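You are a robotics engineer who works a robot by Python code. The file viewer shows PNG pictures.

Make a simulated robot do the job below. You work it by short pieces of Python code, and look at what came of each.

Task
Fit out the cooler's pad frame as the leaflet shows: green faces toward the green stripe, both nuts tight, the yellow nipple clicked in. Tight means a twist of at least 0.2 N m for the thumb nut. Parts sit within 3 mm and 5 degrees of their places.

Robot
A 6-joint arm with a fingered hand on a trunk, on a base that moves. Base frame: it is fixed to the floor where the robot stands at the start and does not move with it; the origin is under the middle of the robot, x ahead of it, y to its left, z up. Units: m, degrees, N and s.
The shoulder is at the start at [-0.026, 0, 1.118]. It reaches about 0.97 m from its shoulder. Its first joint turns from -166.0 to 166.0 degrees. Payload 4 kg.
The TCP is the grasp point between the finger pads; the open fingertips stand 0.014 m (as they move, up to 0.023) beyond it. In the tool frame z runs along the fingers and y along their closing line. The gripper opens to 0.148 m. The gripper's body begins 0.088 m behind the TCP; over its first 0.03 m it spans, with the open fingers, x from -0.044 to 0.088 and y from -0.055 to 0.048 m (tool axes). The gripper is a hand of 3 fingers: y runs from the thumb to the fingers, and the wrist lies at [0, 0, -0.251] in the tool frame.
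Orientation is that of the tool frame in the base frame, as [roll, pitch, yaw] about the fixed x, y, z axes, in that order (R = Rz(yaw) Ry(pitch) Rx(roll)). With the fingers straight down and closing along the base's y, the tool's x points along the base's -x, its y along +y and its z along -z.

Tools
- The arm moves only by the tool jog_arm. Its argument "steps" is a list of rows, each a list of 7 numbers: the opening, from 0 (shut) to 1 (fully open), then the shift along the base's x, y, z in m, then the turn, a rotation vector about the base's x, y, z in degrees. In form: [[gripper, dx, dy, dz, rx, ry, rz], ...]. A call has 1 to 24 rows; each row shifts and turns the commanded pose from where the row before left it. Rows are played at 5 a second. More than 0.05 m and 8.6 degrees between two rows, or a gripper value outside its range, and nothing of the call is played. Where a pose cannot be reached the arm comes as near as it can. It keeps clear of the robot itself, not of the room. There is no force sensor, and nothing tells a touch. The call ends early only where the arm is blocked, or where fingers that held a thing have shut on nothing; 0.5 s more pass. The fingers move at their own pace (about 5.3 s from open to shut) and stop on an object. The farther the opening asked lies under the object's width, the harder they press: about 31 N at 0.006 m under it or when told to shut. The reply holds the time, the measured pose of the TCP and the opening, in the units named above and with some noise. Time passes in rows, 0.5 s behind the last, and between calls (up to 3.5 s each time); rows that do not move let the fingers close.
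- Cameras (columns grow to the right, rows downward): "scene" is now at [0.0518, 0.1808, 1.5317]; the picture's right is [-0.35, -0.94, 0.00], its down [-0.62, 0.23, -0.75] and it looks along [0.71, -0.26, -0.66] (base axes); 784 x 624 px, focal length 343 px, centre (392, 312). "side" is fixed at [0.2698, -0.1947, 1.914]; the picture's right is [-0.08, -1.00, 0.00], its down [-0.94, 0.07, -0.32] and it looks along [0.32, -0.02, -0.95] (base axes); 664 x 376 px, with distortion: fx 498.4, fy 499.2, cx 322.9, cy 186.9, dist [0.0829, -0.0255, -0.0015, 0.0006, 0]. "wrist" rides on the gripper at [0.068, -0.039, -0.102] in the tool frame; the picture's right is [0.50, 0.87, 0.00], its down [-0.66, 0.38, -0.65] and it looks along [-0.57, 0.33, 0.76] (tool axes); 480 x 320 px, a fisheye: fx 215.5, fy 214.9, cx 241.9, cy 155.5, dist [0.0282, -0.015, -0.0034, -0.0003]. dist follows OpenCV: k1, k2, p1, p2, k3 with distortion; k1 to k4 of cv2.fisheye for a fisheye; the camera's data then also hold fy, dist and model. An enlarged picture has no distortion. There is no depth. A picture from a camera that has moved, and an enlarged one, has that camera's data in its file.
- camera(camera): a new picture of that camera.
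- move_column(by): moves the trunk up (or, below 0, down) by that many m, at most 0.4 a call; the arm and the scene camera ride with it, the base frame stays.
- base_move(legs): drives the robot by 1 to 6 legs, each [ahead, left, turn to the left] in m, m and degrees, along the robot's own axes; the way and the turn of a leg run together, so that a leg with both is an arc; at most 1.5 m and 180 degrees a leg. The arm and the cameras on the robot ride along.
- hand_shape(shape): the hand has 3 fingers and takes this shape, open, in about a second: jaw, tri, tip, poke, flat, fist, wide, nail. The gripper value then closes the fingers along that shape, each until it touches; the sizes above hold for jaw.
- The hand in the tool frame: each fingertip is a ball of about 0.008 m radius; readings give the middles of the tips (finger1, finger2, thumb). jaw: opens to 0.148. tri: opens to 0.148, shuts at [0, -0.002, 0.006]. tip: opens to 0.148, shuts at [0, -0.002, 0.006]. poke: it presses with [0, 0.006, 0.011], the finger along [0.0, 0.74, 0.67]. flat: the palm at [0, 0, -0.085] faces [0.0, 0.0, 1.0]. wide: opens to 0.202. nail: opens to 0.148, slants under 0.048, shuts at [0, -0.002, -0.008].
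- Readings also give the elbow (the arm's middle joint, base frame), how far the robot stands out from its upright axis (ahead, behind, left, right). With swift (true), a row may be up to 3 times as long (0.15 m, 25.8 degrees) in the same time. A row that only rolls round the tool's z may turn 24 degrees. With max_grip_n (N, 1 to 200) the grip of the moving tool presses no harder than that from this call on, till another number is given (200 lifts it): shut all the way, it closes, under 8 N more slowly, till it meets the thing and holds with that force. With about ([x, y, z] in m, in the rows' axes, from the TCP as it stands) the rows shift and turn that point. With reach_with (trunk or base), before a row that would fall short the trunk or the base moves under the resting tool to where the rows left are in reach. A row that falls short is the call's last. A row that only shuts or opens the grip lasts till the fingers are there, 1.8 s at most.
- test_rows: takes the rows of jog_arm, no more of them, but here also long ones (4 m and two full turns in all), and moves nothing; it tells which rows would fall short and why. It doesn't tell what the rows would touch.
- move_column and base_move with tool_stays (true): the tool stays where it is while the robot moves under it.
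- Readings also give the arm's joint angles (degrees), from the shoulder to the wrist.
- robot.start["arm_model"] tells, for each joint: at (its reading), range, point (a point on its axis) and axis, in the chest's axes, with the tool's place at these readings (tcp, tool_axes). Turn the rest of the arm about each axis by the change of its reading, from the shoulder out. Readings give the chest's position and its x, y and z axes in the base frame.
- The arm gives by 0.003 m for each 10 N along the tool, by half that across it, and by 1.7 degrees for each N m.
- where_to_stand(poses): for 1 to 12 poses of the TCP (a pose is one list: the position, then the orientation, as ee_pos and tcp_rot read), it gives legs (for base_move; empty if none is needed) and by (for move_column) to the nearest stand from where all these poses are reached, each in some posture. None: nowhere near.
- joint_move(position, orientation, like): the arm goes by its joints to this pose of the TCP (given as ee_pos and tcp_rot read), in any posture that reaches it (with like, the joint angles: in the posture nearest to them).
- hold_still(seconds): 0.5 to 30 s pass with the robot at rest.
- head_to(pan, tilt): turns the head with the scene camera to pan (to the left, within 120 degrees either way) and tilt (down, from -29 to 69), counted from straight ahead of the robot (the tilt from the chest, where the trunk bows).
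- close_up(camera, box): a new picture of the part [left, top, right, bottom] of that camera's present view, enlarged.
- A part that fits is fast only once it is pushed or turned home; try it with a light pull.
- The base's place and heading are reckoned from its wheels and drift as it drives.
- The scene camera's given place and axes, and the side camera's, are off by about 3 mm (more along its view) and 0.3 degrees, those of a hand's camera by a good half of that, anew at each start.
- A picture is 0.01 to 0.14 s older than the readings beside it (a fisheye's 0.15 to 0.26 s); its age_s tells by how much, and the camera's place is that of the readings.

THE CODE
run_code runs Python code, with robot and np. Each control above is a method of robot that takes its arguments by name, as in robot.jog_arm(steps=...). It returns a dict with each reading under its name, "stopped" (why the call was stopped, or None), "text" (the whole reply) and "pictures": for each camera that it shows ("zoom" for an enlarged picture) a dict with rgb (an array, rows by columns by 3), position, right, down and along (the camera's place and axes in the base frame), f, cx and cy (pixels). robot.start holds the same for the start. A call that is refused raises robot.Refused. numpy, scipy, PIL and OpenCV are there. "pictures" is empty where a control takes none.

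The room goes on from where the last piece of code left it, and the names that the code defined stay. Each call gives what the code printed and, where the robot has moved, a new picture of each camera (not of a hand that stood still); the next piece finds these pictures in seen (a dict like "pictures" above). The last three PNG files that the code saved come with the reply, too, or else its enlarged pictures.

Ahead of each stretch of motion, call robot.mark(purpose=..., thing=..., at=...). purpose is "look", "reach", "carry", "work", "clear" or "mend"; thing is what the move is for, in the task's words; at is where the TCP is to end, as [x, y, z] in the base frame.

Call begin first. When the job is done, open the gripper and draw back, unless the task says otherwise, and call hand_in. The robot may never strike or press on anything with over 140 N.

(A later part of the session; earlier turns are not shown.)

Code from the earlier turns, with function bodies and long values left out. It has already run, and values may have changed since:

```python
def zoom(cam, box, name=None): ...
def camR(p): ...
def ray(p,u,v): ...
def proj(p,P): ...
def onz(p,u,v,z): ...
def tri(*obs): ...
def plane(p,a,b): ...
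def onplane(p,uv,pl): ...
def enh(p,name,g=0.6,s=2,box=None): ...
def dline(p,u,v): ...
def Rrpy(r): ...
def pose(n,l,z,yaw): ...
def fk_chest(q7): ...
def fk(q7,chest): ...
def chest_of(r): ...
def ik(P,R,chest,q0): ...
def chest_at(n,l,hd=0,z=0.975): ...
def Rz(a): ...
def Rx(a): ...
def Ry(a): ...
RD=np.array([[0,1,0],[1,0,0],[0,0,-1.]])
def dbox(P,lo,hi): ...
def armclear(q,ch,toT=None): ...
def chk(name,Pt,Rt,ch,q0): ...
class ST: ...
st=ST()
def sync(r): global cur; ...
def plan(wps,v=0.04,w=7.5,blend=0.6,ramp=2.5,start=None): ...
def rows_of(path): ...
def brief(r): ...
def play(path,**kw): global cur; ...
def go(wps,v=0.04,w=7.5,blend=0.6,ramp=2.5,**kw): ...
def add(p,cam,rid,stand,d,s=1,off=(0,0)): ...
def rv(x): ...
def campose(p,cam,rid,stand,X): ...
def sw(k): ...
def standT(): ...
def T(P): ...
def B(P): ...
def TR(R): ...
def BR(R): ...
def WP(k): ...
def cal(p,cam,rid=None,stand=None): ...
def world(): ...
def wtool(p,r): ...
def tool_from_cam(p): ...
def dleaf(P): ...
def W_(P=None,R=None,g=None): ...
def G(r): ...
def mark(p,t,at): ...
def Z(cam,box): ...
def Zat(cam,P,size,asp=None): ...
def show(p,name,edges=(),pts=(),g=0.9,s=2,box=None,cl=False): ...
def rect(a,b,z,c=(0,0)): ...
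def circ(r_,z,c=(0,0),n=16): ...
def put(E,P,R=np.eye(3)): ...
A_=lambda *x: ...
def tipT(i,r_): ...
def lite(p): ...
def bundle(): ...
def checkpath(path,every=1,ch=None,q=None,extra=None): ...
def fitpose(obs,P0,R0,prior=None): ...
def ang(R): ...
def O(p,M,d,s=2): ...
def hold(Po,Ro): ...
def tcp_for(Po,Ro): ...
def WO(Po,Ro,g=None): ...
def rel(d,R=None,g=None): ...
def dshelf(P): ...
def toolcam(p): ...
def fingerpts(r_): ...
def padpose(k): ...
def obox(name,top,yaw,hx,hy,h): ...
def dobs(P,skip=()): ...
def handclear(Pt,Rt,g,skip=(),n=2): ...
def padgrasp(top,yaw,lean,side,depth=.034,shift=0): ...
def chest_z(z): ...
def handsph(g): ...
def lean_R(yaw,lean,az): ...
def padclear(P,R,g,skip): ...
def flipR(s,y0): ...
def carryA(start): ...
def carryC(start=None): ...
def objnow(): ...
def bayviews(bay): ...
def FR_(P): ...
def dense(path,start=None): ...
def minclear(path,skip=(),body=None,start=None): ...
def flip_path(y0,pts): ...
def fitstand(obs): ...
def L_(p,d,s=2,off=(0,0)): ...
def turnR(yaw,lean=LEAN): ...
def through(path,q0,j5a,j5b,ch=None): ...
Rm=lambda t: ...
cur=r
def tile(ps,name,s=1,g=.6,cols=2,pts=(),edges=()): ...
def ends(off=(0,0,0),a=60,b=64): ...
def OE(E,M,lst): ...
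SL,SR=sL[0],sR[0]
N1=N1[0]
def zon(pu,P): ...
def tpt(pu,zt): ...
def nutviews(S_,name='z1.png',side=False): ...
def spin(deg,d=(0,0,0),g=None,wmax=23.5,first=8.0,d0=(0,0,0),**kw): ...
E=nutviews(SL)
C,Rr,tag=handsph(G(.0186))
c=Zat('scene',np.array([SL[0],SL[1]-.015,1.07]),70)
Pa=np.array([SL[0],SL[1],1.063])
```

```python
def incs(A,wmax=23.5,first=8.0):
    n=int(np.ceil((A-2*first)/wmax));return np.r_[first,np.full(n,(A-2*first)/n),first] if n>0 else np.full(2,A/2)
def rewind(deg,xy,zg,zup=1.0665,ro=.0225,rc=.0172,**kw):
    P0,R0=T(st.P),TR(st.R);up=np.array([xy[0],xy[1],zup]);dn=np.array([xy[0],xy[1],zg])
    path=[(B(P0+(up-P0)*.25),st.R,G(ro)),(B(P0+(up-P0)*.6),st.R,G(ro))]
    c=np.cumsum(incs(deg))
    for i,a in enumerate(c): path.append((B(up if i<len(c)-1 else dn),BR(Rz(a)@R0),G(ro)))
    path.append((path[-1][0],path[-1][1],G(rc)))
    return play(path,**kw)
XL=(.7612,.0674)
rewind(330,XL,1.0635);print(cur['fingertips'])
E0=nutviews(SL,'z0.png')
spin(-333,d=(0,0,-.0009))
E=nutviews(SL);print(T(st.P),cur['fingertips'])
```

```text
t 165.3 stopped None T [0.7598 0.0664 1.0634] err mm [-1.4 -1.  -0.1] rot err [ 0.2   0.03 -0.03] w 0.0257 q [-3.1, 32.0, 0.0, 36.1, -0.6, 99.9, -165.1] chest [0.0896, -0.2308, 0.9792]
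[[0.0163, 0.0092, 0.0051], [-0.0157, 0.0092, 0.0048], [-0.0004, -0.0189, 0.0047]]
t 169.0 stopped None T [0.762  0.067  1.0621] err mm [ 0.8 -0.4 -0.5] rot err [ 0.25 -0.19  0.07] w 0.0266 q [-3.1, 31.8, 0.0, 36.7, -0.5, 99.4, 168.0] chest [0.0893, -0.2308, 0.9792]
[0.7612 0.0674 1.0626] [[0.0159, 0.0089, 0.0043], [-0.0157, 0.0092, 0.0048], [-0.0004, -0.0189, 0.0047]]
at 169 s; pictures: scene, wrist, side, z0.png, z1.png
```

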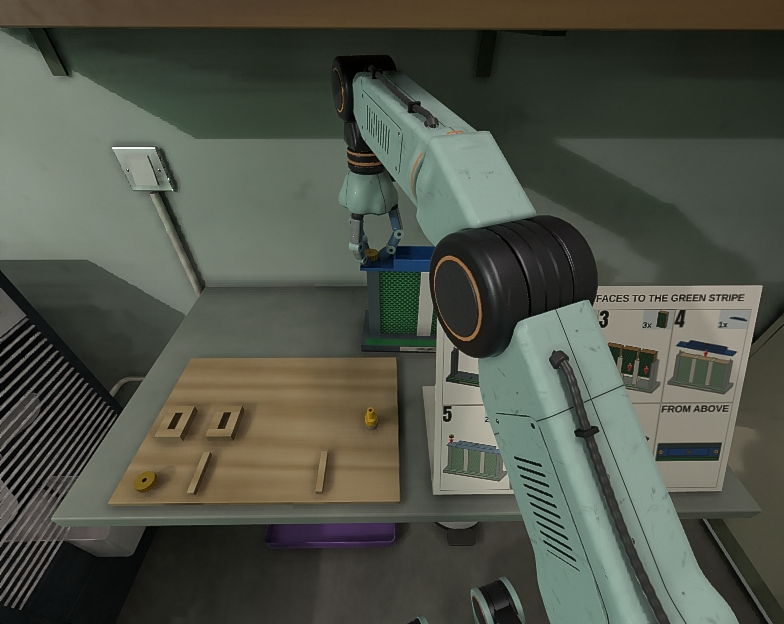

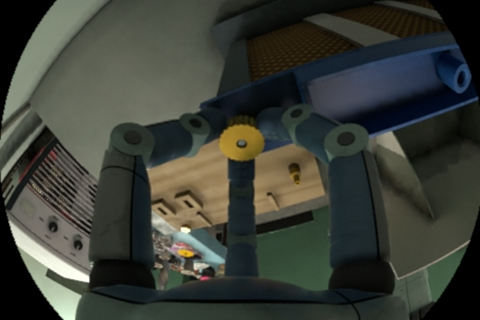

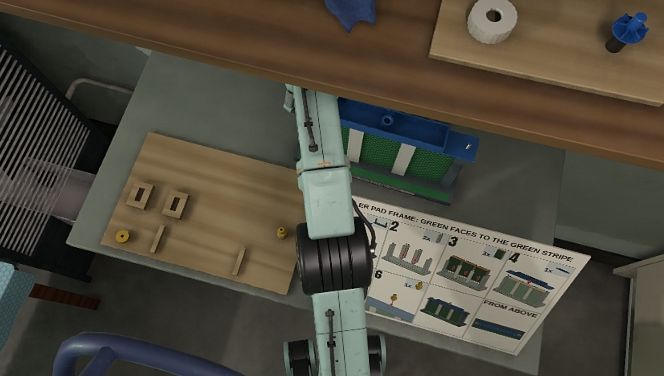

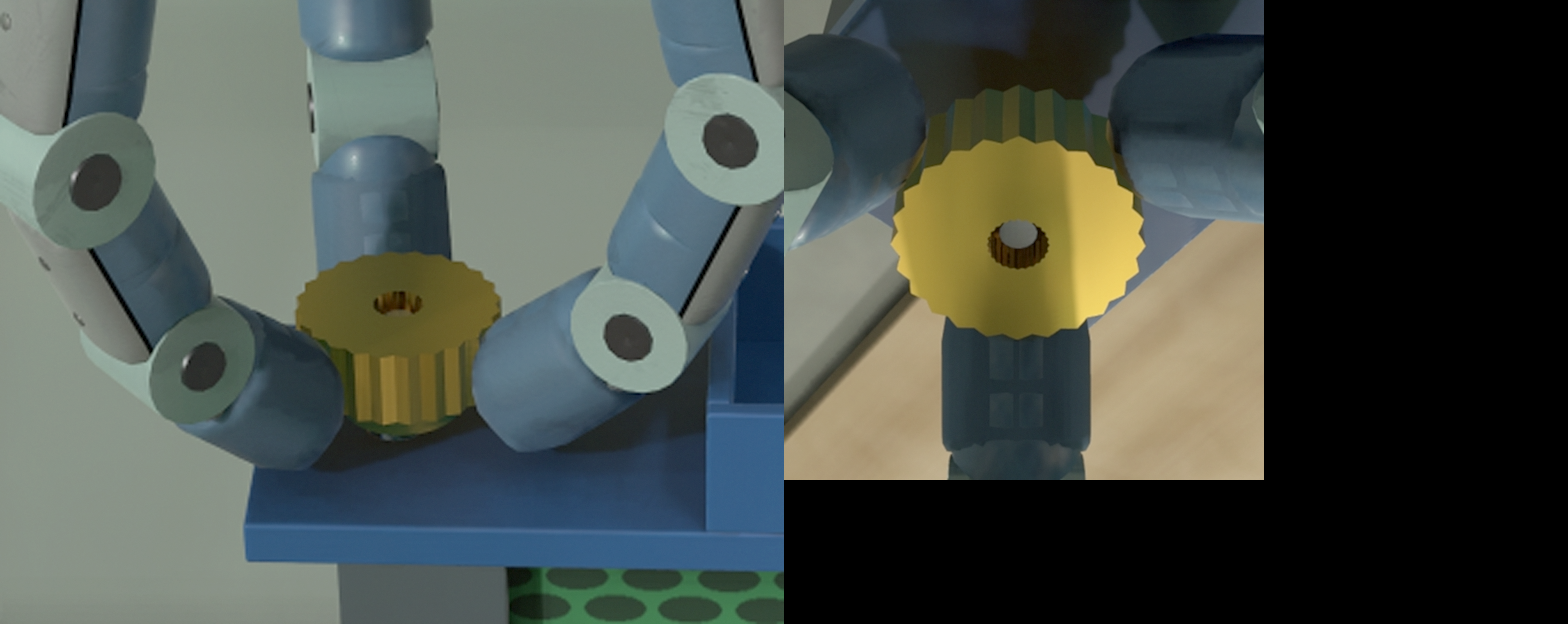

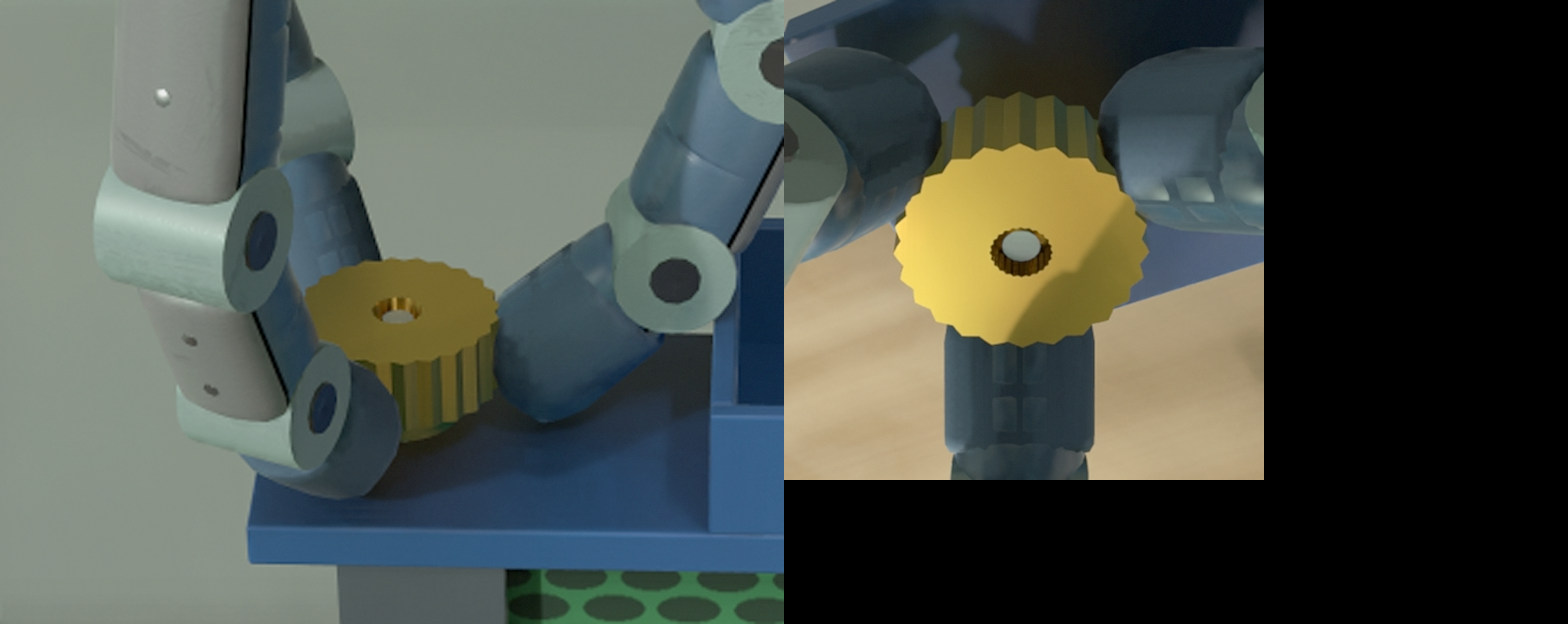

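```python
print('nut top',zon(E(397,310),SL))
XL=(.7610,.0678)
for k in range(2):
    rewind(335,XL,1.0642,zup=1.067)
    spin(-335,d=(0,0,-.0008))
    E=nutviews(SL,f'z{k}.png');print(T(st.P),cur['fingertips'])
```

```text
nut top 1.0626013024201628
t 173.9 stopped None T [0.7617 0.0668 1.0649] err mm [ 0.7 -1.   0.7] rot err [-0.06 -0.21 -0.13] w 0.0277 q [-3.2, 32.0, 0.0, 36.0, -0.8, 100.0, -166.7] chest [0.0895, -0.2309, 0.9792]
t 177.6 stopped None T [0.7607 0.0661 1.0639] err mm [-0.3 -1.7  0.5] rot err [ 0.42 -0.07  0.17] w 0.0277 q [-3.1, 32.0, 0.0, 36.2, -0.4, 99.8, 168.0] chest [0.0896, -0.2309, 0.9793]
[0.761  0.0678 1.0634] [[0.0172, 0.0089, 0.0049], [-0.0168, 0.009, 0.0043], [0.0002, -0.0178, 0.0036]]
t 182.2 stopped None T [0.7611 0.0687 1.0634] err mm [ 0.1  0.9 -0.8] rot err [ 0.05 -0.3   0.27] w 0.0266 q [-3.3, 32.1, 0.0, 35.8, -0.7, 99.9, -167.0] chest [0.0893, -0.2308, 0.9792]
t 185.8 stopped None T [0.7599 0.0679 1.0637] err mm [-1.1  0.1  0.3] rot err [ 0.34 -0.13  0.07] w 0.027 q [-3.1, 31.5, 0.0, 37.2, -0.3, 99.1, 168.1] chest [0.0895, -0.2308, 0.9793]
[0.761  0.0678 1.0634] [[0.0156, 0.0101, 0.0052], [-0.0151, 0.0074, 0.0045], [0.0002, -0.0178, 0.0036]]
at 186 s; pictures: scene, wrist, side, z0.png, z1.png
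```

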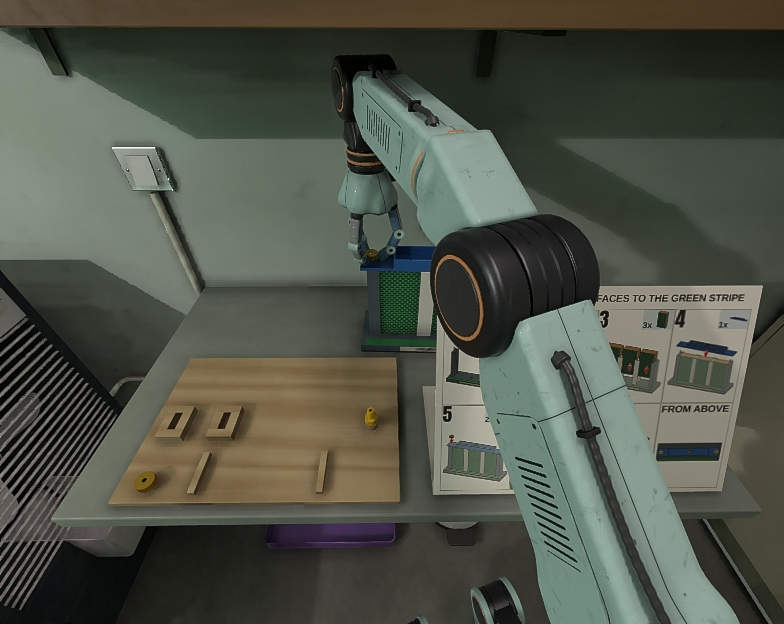

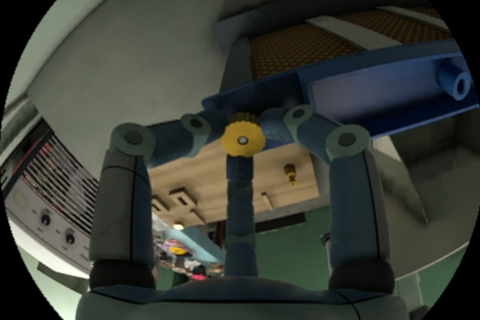

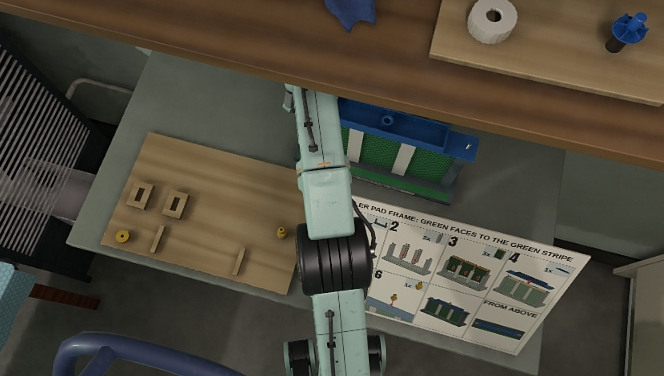

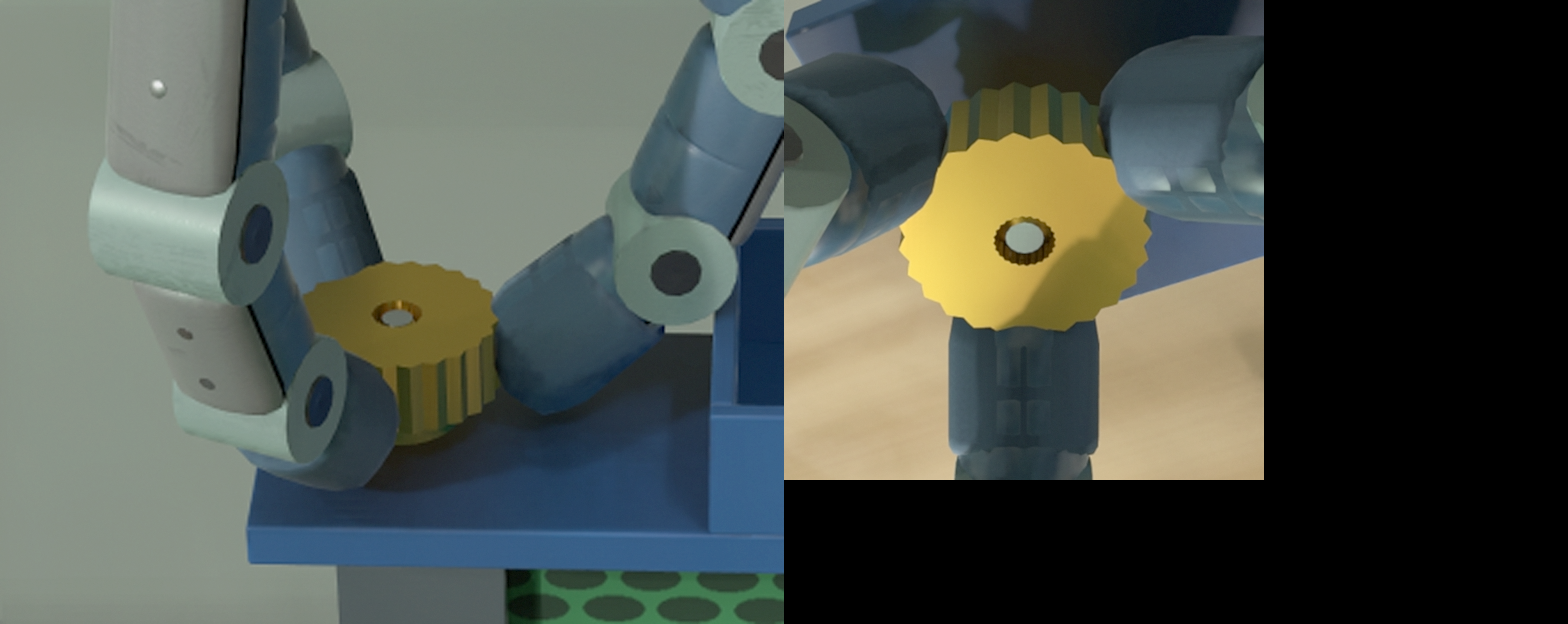

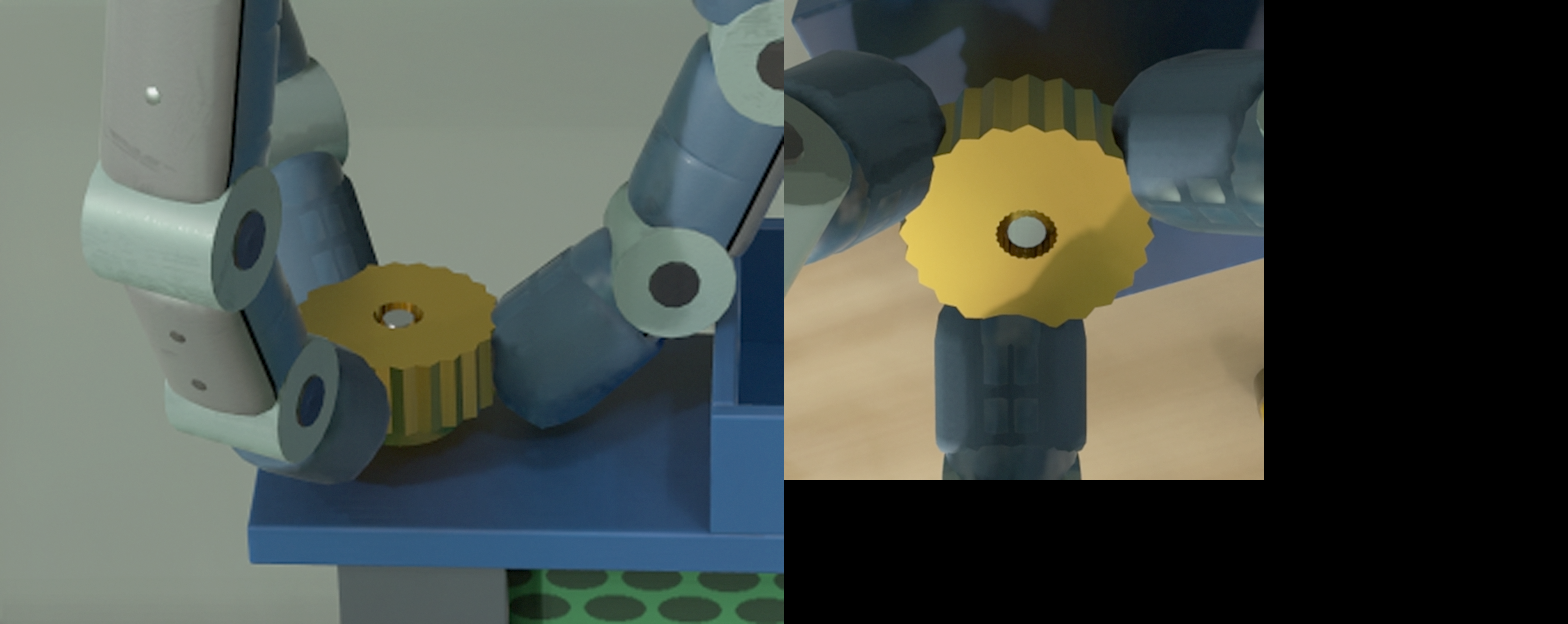

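```python
zt=zon(E(398,315),SL);print('nut top',zt)
c=Zat('scene',np.array([SL[0],SL[1],1.05]),57)
def ringp(S_,r_,z,n=24): return [np.array([S_[0]+r_*np.cos(a),S_[1]+r_*np.sin(a),z]) for a in np.linspace(0,2*np.pi,n,endpoint=False)]
show(c,'z1.png',pts=ringp(SL,.008,1.0454)+ringp(SL,.0133,zt),g=.5,s=4,box=(230,150,570,420))
show(c,'z2.png',g=.6,s=4,box=(230,150,570,420),cl=True)
n1=Zat('scene',N1+[0,0,-.006],57);show(n1,'z3.png',pts=ringp(N1,.008,.870),g=.4,s=3,box=(180,120,620,500))
```

```text
nut top 1.0618366297373563
at 186 s; pictures: z1.png, z2.png, z3.png
```

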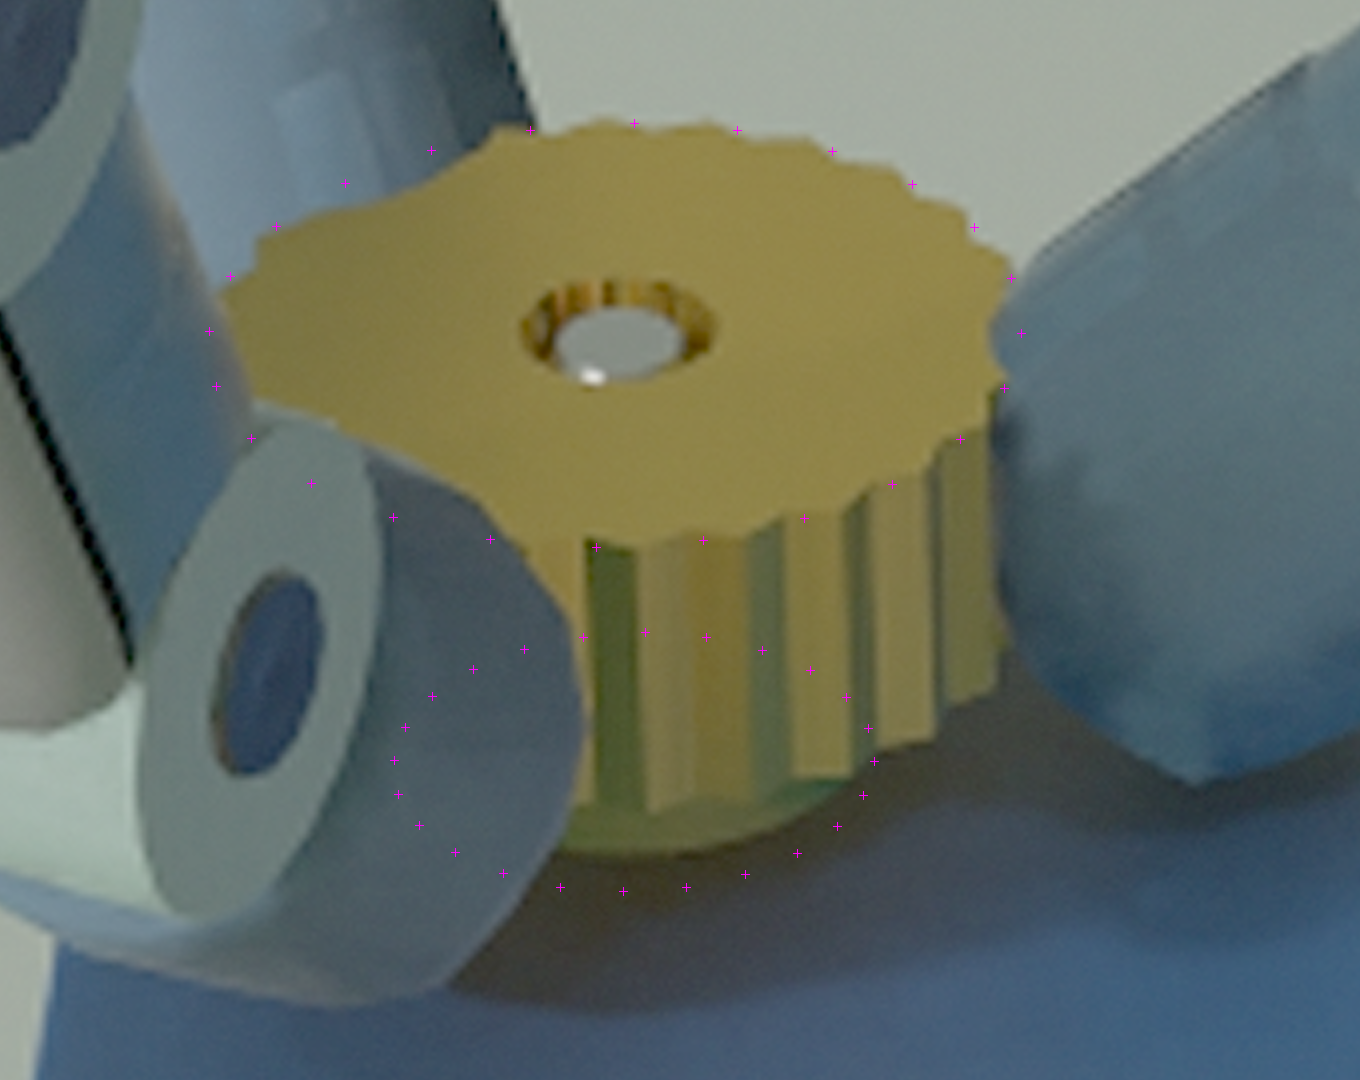

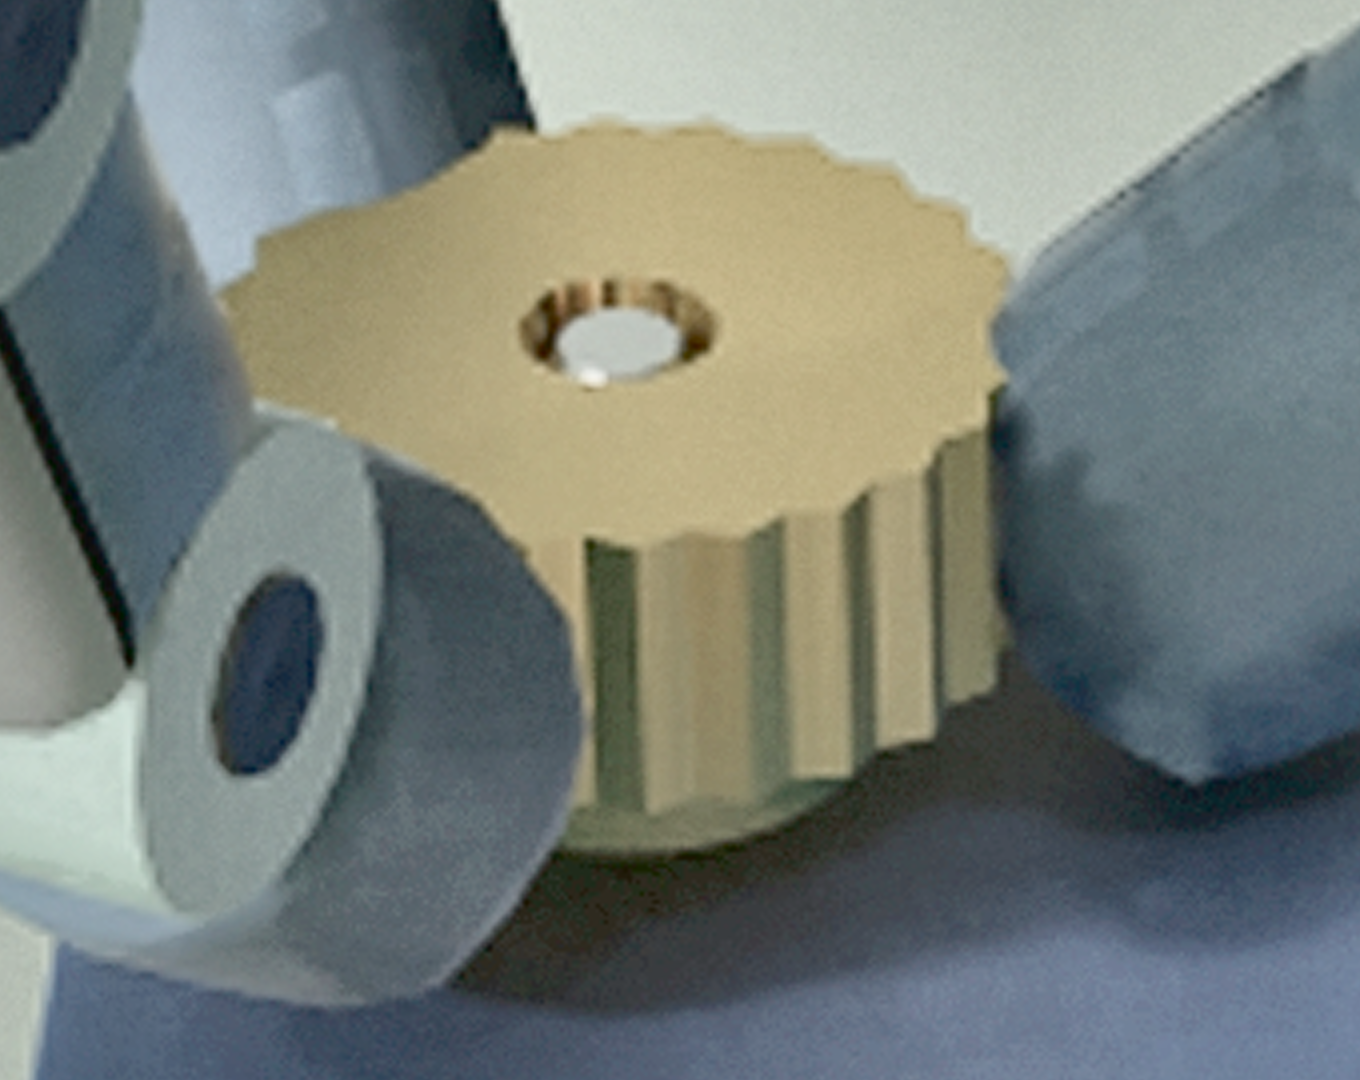

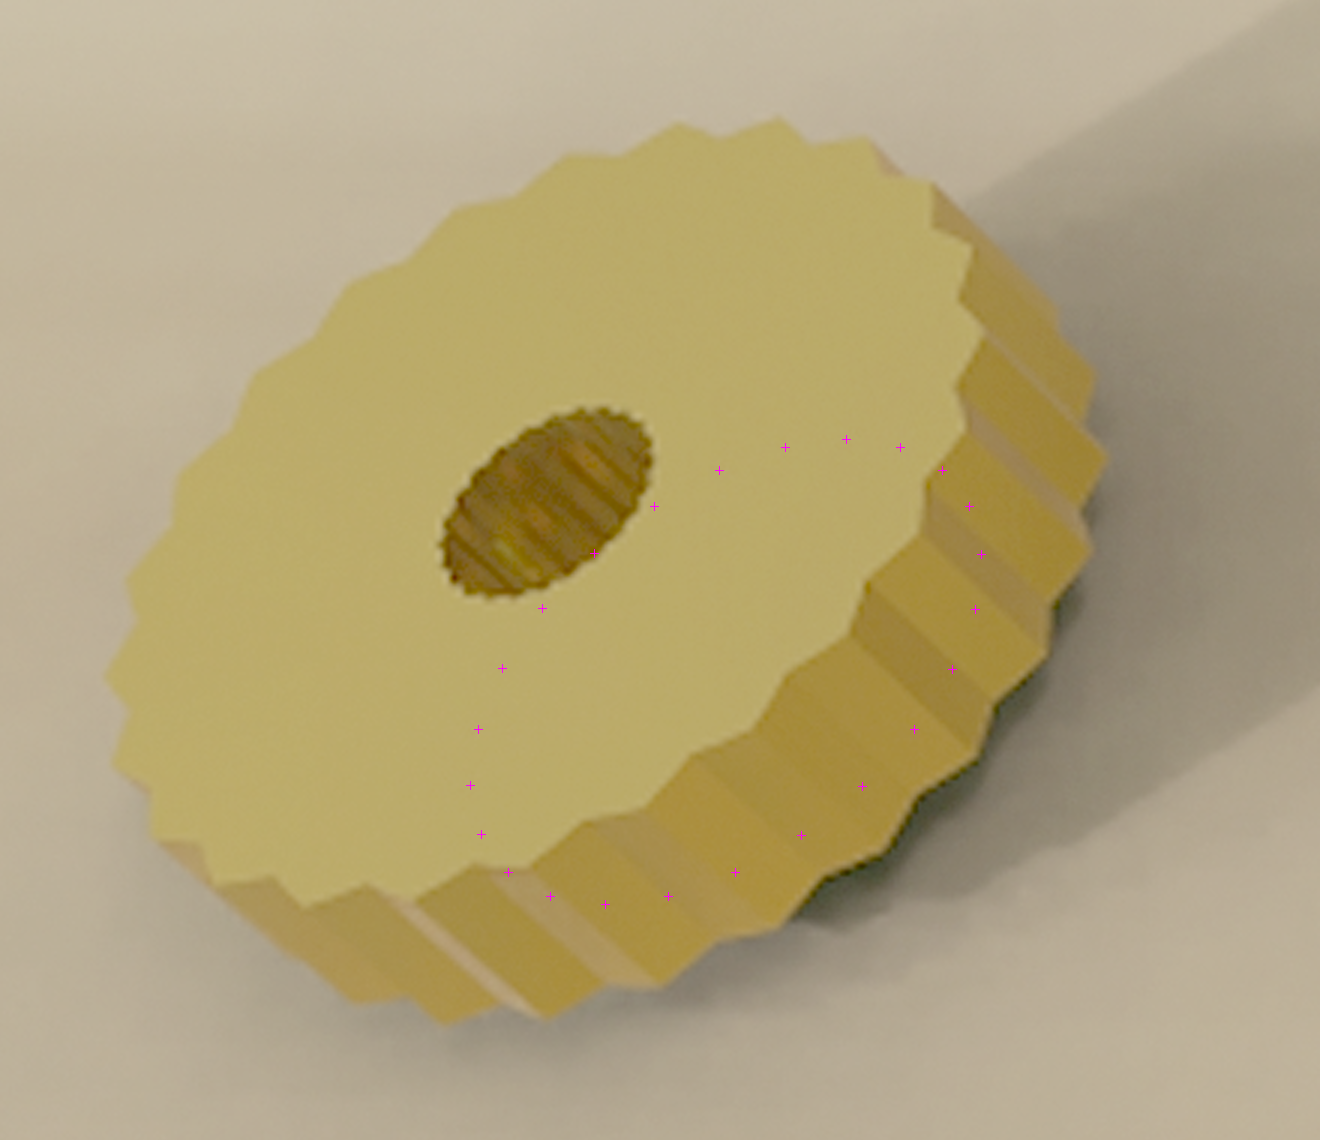

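```python
def yaw_(): R=TR(st.R)@RD.T;return np.degrees(np.arctan2(R[1,0],R[0,0]))
print(yaw_())
XL=(.7612,.0675)
rewind(-57.8-yaw_(),XL,1.0604,zup=1.066,ro=.022)
print(cur['fingertips'])
E0=nutviews(SL,'z0.png')
```

```text
-145.00000000000014
t 188.3 stopped None T [0.7598 0.0672 1.0622] err mm [-1.4 -0.3  1.8] rot err [0.17 0.11 0.57] w 0.0277 q [-3.1, 31.8, 0.0, 37.0, -0.5, 99.4, 80.3] chest [0.0893, -0.2308, 0.9792]
[[0.0178, 0.0092, 0.0039], [-0.0154, 0.0057, 0.0045], [0.0002, -0.0178, 0.0036]]
at 188 s; pictures: scene, wrist, side, z0.png
```

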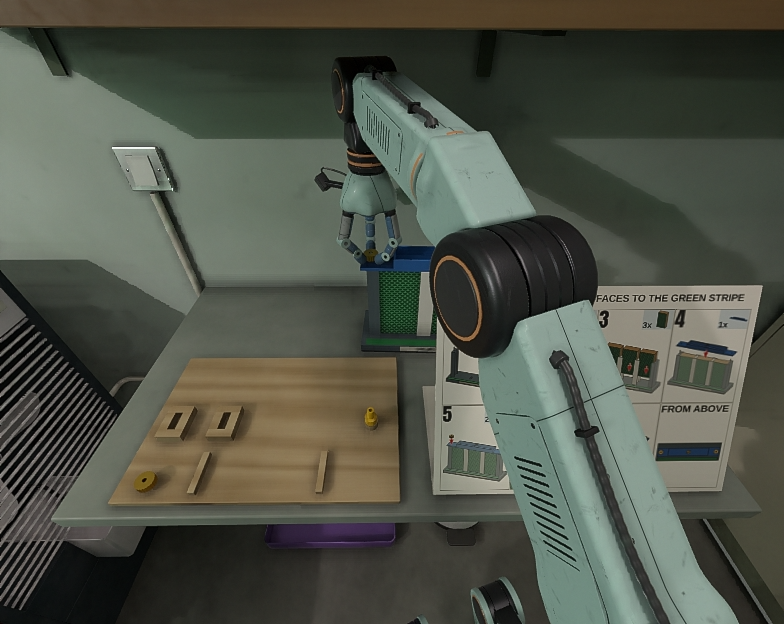

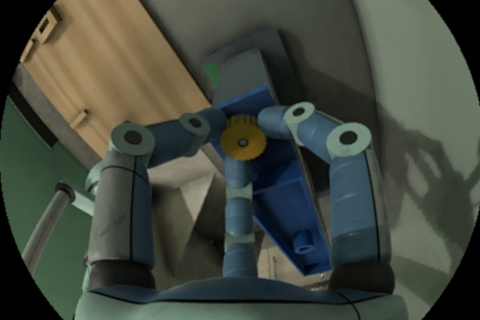

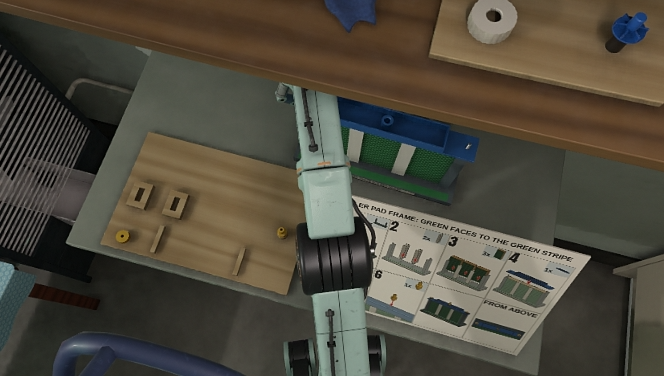

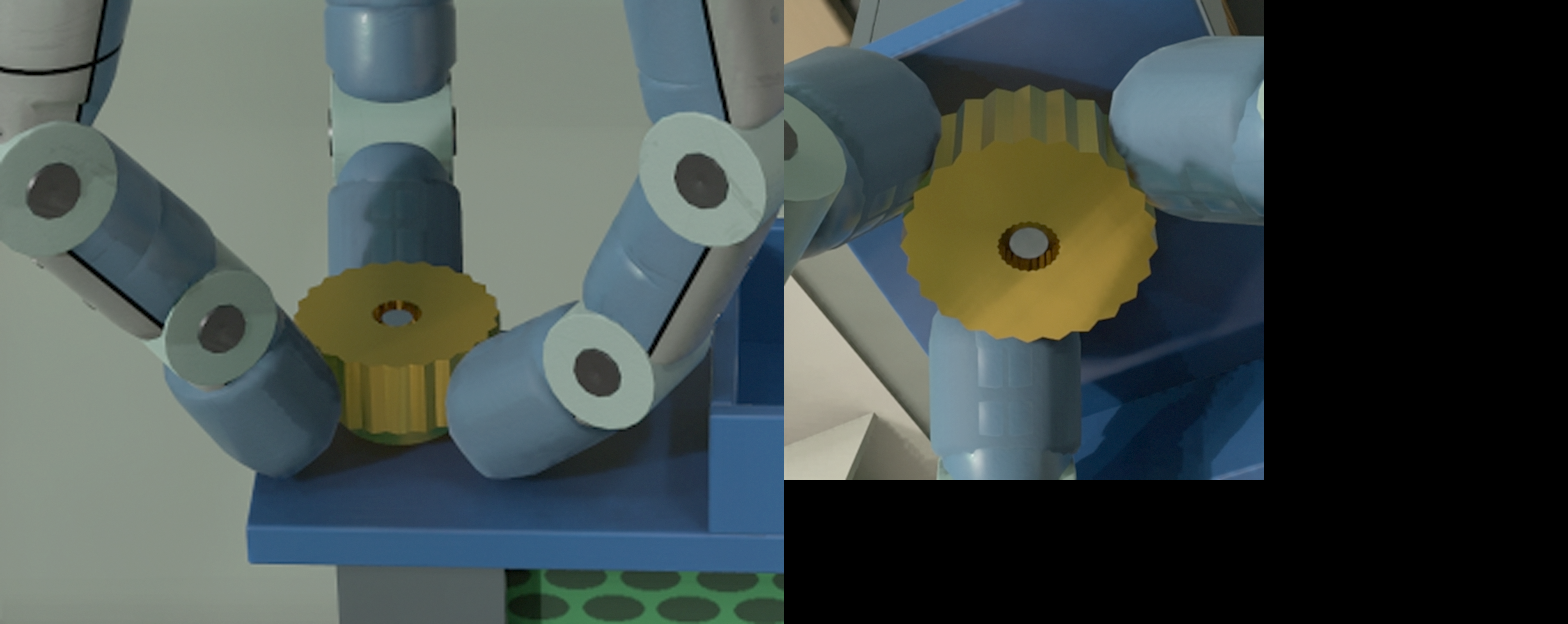

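```python
spin(-67.5,wmax=14,first=6)
print(cur['fingertips'])
E=nutviews(SL,'z1.png');print(cur['text'])
```

```text
t 189.9 stopped None T [0.7598 0.0685 1.0609] err mm [-1.4  1.   0.5] rot err [ 0.27 -0.31  0.57] w 0.0277 q [-3.1, 31.4, 0.0, 37.7, -0.5, 98.7, 148.0] chest [0.0892, -0.2308, 0.9792]
[[0.0178, 0.0092, 0.0039], [-0.0164, 0.0065, 0.0043], [0.0002, -0.0178, 0.0036]]
time: 189.9
ee_pos: [0.7385, -0.1987, 1.0609]
tcp_rot: [-179.6, -0.1, -54.9]
grip_width: 0.0277
shape: jaw
fingertips: [[0.0178, 0.0092, 0.0039], [-0.0164, 0.0065, 0.0043], [0.0002, -0.0178, 0.0036]]
joint angles: [-3.1, 31.4, 0.0, 37.7, -0.5, 98.7, 148.0]
elbow: [0.4026, -0.218, 1.2208]
joints allow a turn about the tool's z of: [20.0, -320.0]
trunk travel left (down, up): [-0.123, 0.194]
robot x, y, heading: [0.1559, -0.2266, -0.1]
stands out: [0.684, 0.317, 0.358, 0.26]
chest position: [0.0892, -0.2308, 0.9792]
chest axes: [[0.9786, -0.0004, -0.2058], [0.0004, 1.0, -0.0001], [0.2058, 0.0001, 0.9786]]
head pan, tilt: [-20.3, 41.0]
at 190 s; pictures: scene, wrist, side, z1.png
```

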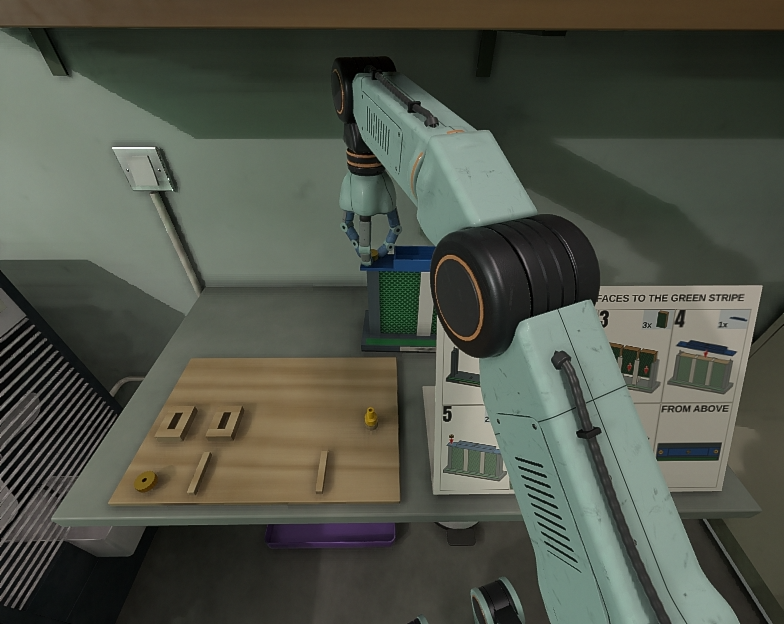

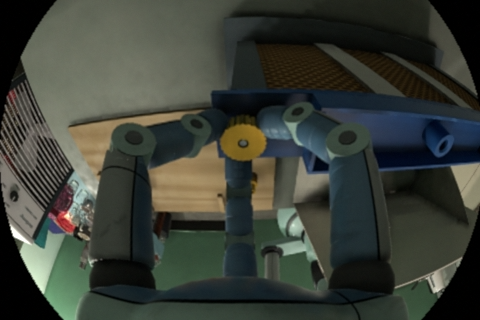

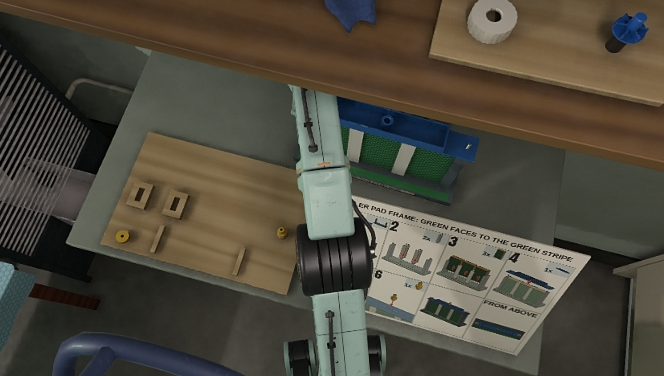

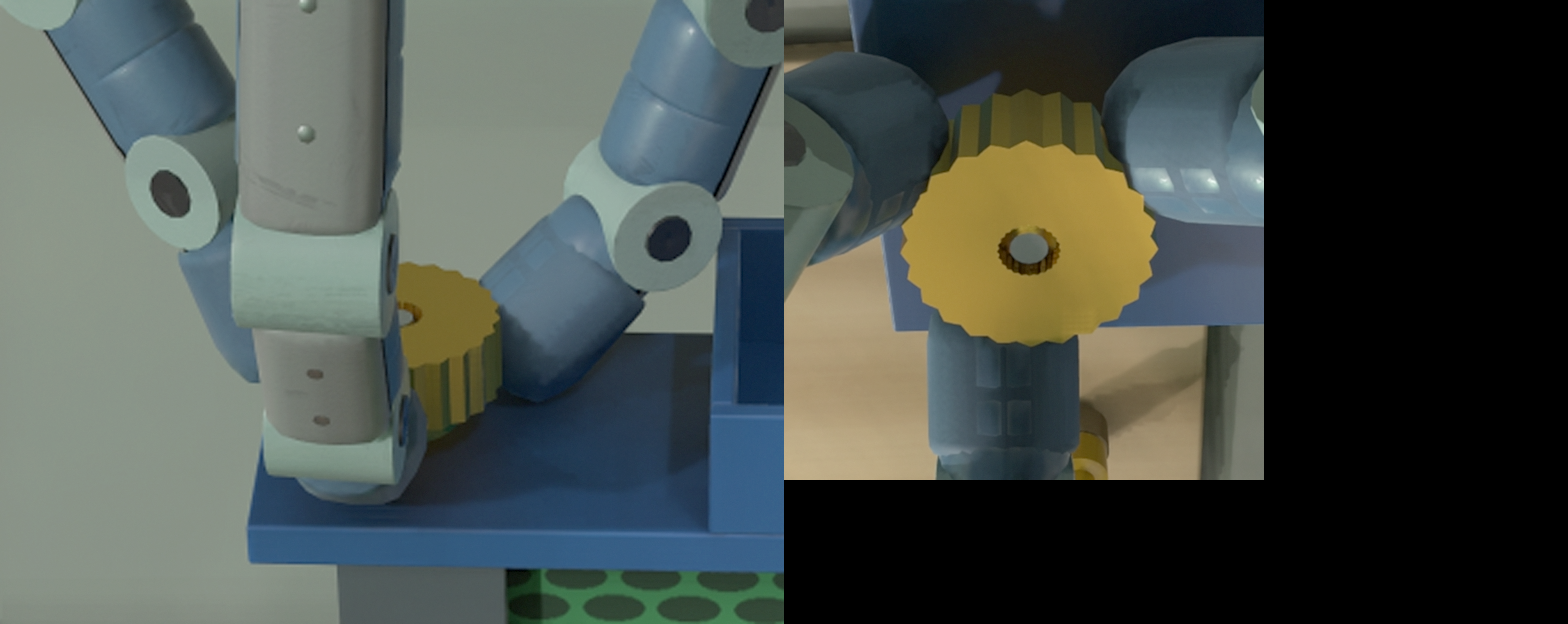

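```python
def rewind(deg,xy,zg,zup=1.069,ro=.0255,rc=.0172,**kw):
    P0,R0=T(st.P),TR(st.R);up=np.array([xy[0],xy[1],zup]);dn=np.array([xy[0],xy[1],zg])
    path=[(st.P,st.R,G(ro))]
    if zup>zg+.002:
        c=np.cumsum(np.r_[3,incs(deg-6,first=12),3]);Ps=[P0+(up-P0)*.7]+[up]*(len(c)-3)+[dn+(up-dn)*.7,dn]
    else:
        c=np.cumsum(incs(deg,wmax=16,first=6));Ps=[P0+(dn-P0)*a/deg for a in c]
    path+=[(B(P),BR(Rz(a)@R0),G(ro)) for P,a in zip(Ps,c)]
    path.append((path[-1][0],path[-1][1],G(rc)))
    return play(path,**kw)
rewind(178-yaw_(),XL,1.063);print(cur['fingertips'])
E0=nutviews(SL,'z0.png')
spin(-298,d=(0,0,-.0007))
E=nutviews(SL);print(T(st.P),cur['fingertips'])
```

```text
Traceback (most recent call last):
  File "code119", line 11, in <module>
    rewind(178-yaw_(),XL,1.063);print(cur['fingertips'])
    ~~~~~~^^^^^^^^^^^^^^^^^^^^^
  File "code119", line 10, in rewind
    return play(path,**kw)
  File "code18", line 42, in play
    ch=path[i:i+m];r=robot.jog_arm(steps=rows_of(ch),**kw);cur=r
                     ~~~~~~~~~~~~~^^^^^^^^^^^^^^^^^^^^^^^^
Refused: row 3 steps farther than a row can; nothing moved
at 190 s; pictures: scene, wrist, side
```

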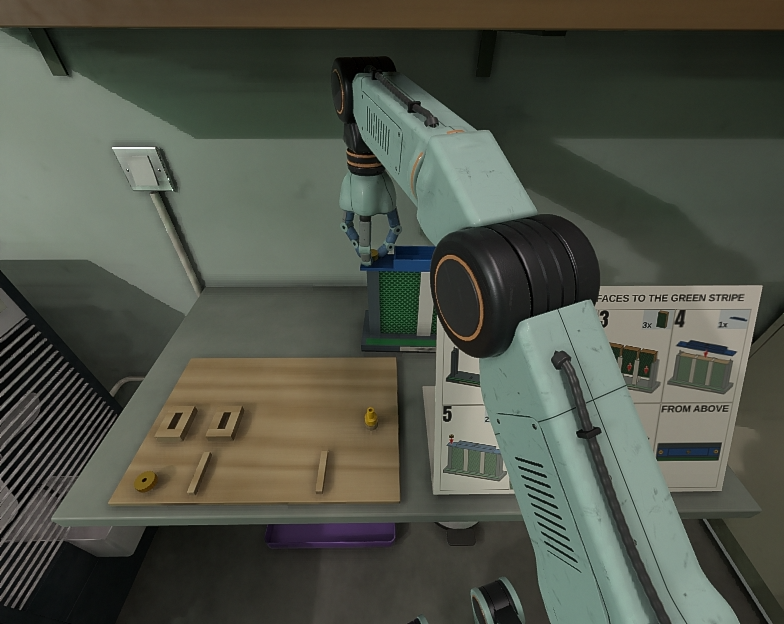

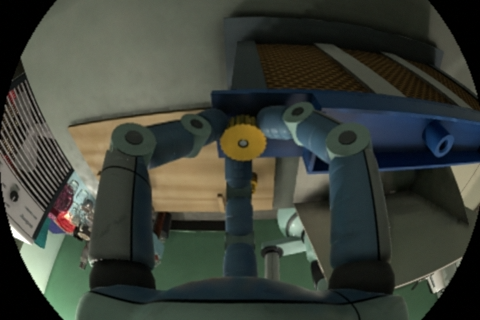

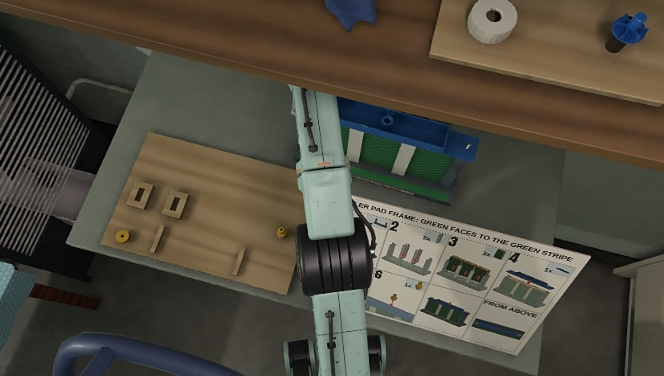

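```python
def rewind(deg,xy,zg,zup=1.069,ro=.0255,rc=.0172,**kw):
    P0,R0=T(st.P),TR(st.R);up=np.array([xy[0],xy[1],zup]);dn=np.array([xy[0],xy[1],zg])
    path=[(st.P,st.R,G(ro))]
    c=np.cumsum(incs(deg,wmax=23.5 if deg>100 else 18));Ps=[up]*(len(c)-1)+[dn]
    path+=[(B(P),BR(Rz(a)@R0),G(ro)) for P,a in zip(Ps,c)]
    if zup>zg+.002: path.append(path[-1])
    path.append((path[-1][0],path[-1][1],G(rc)))
    return play(path,**kw)
rewind(178-yaw_(),XL,1.063);print(cur['fingertips'])
E0=nutviews(SL,'z0.png')
spin(-298,d=(0,0,-.0007))
E=nutviews(SL);print(T(st.P),cur['fingertips'])
```

```text
t 195.1 stopped None T [0.7604 0.0667 1.0611] err mm [-0.8 -0.8 -1.9] rot err [ 0.19 -0.21 -0.13] w 0.0249 q [-3.2, 31.7, 0.0, 37.1, -0.7, 99.1, -154.7] chest [0.0896, -0.2309, 0.9793]
[[0.0159, 0.0101, 0.0049], [-0.0156, 0.0083, 0.0047], [-0.0004, -0.0193, 0.0051]]
t 198.4 stopped None T [0.7607 0.0663 1.0608] err mm [-0.5 -1.2 -1.5] rot err [ 0.41  0.11 -0.03] w 0.0248 q [-3.0, 31.9, 0.0, 36.8, -0.2, 99.4, 143.0] chest [0.0896, -0.2312, 0.9793]
[0.7612 0.0675 1.0623] [[0.0152, 0.0089, 0.0049], [-0.0166, 0.0096, 0.0051], [0.0006, -0.0178, 0.0049]]
at 198 s; pictures: scene, wrist, side, z0.png, z1.png
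```

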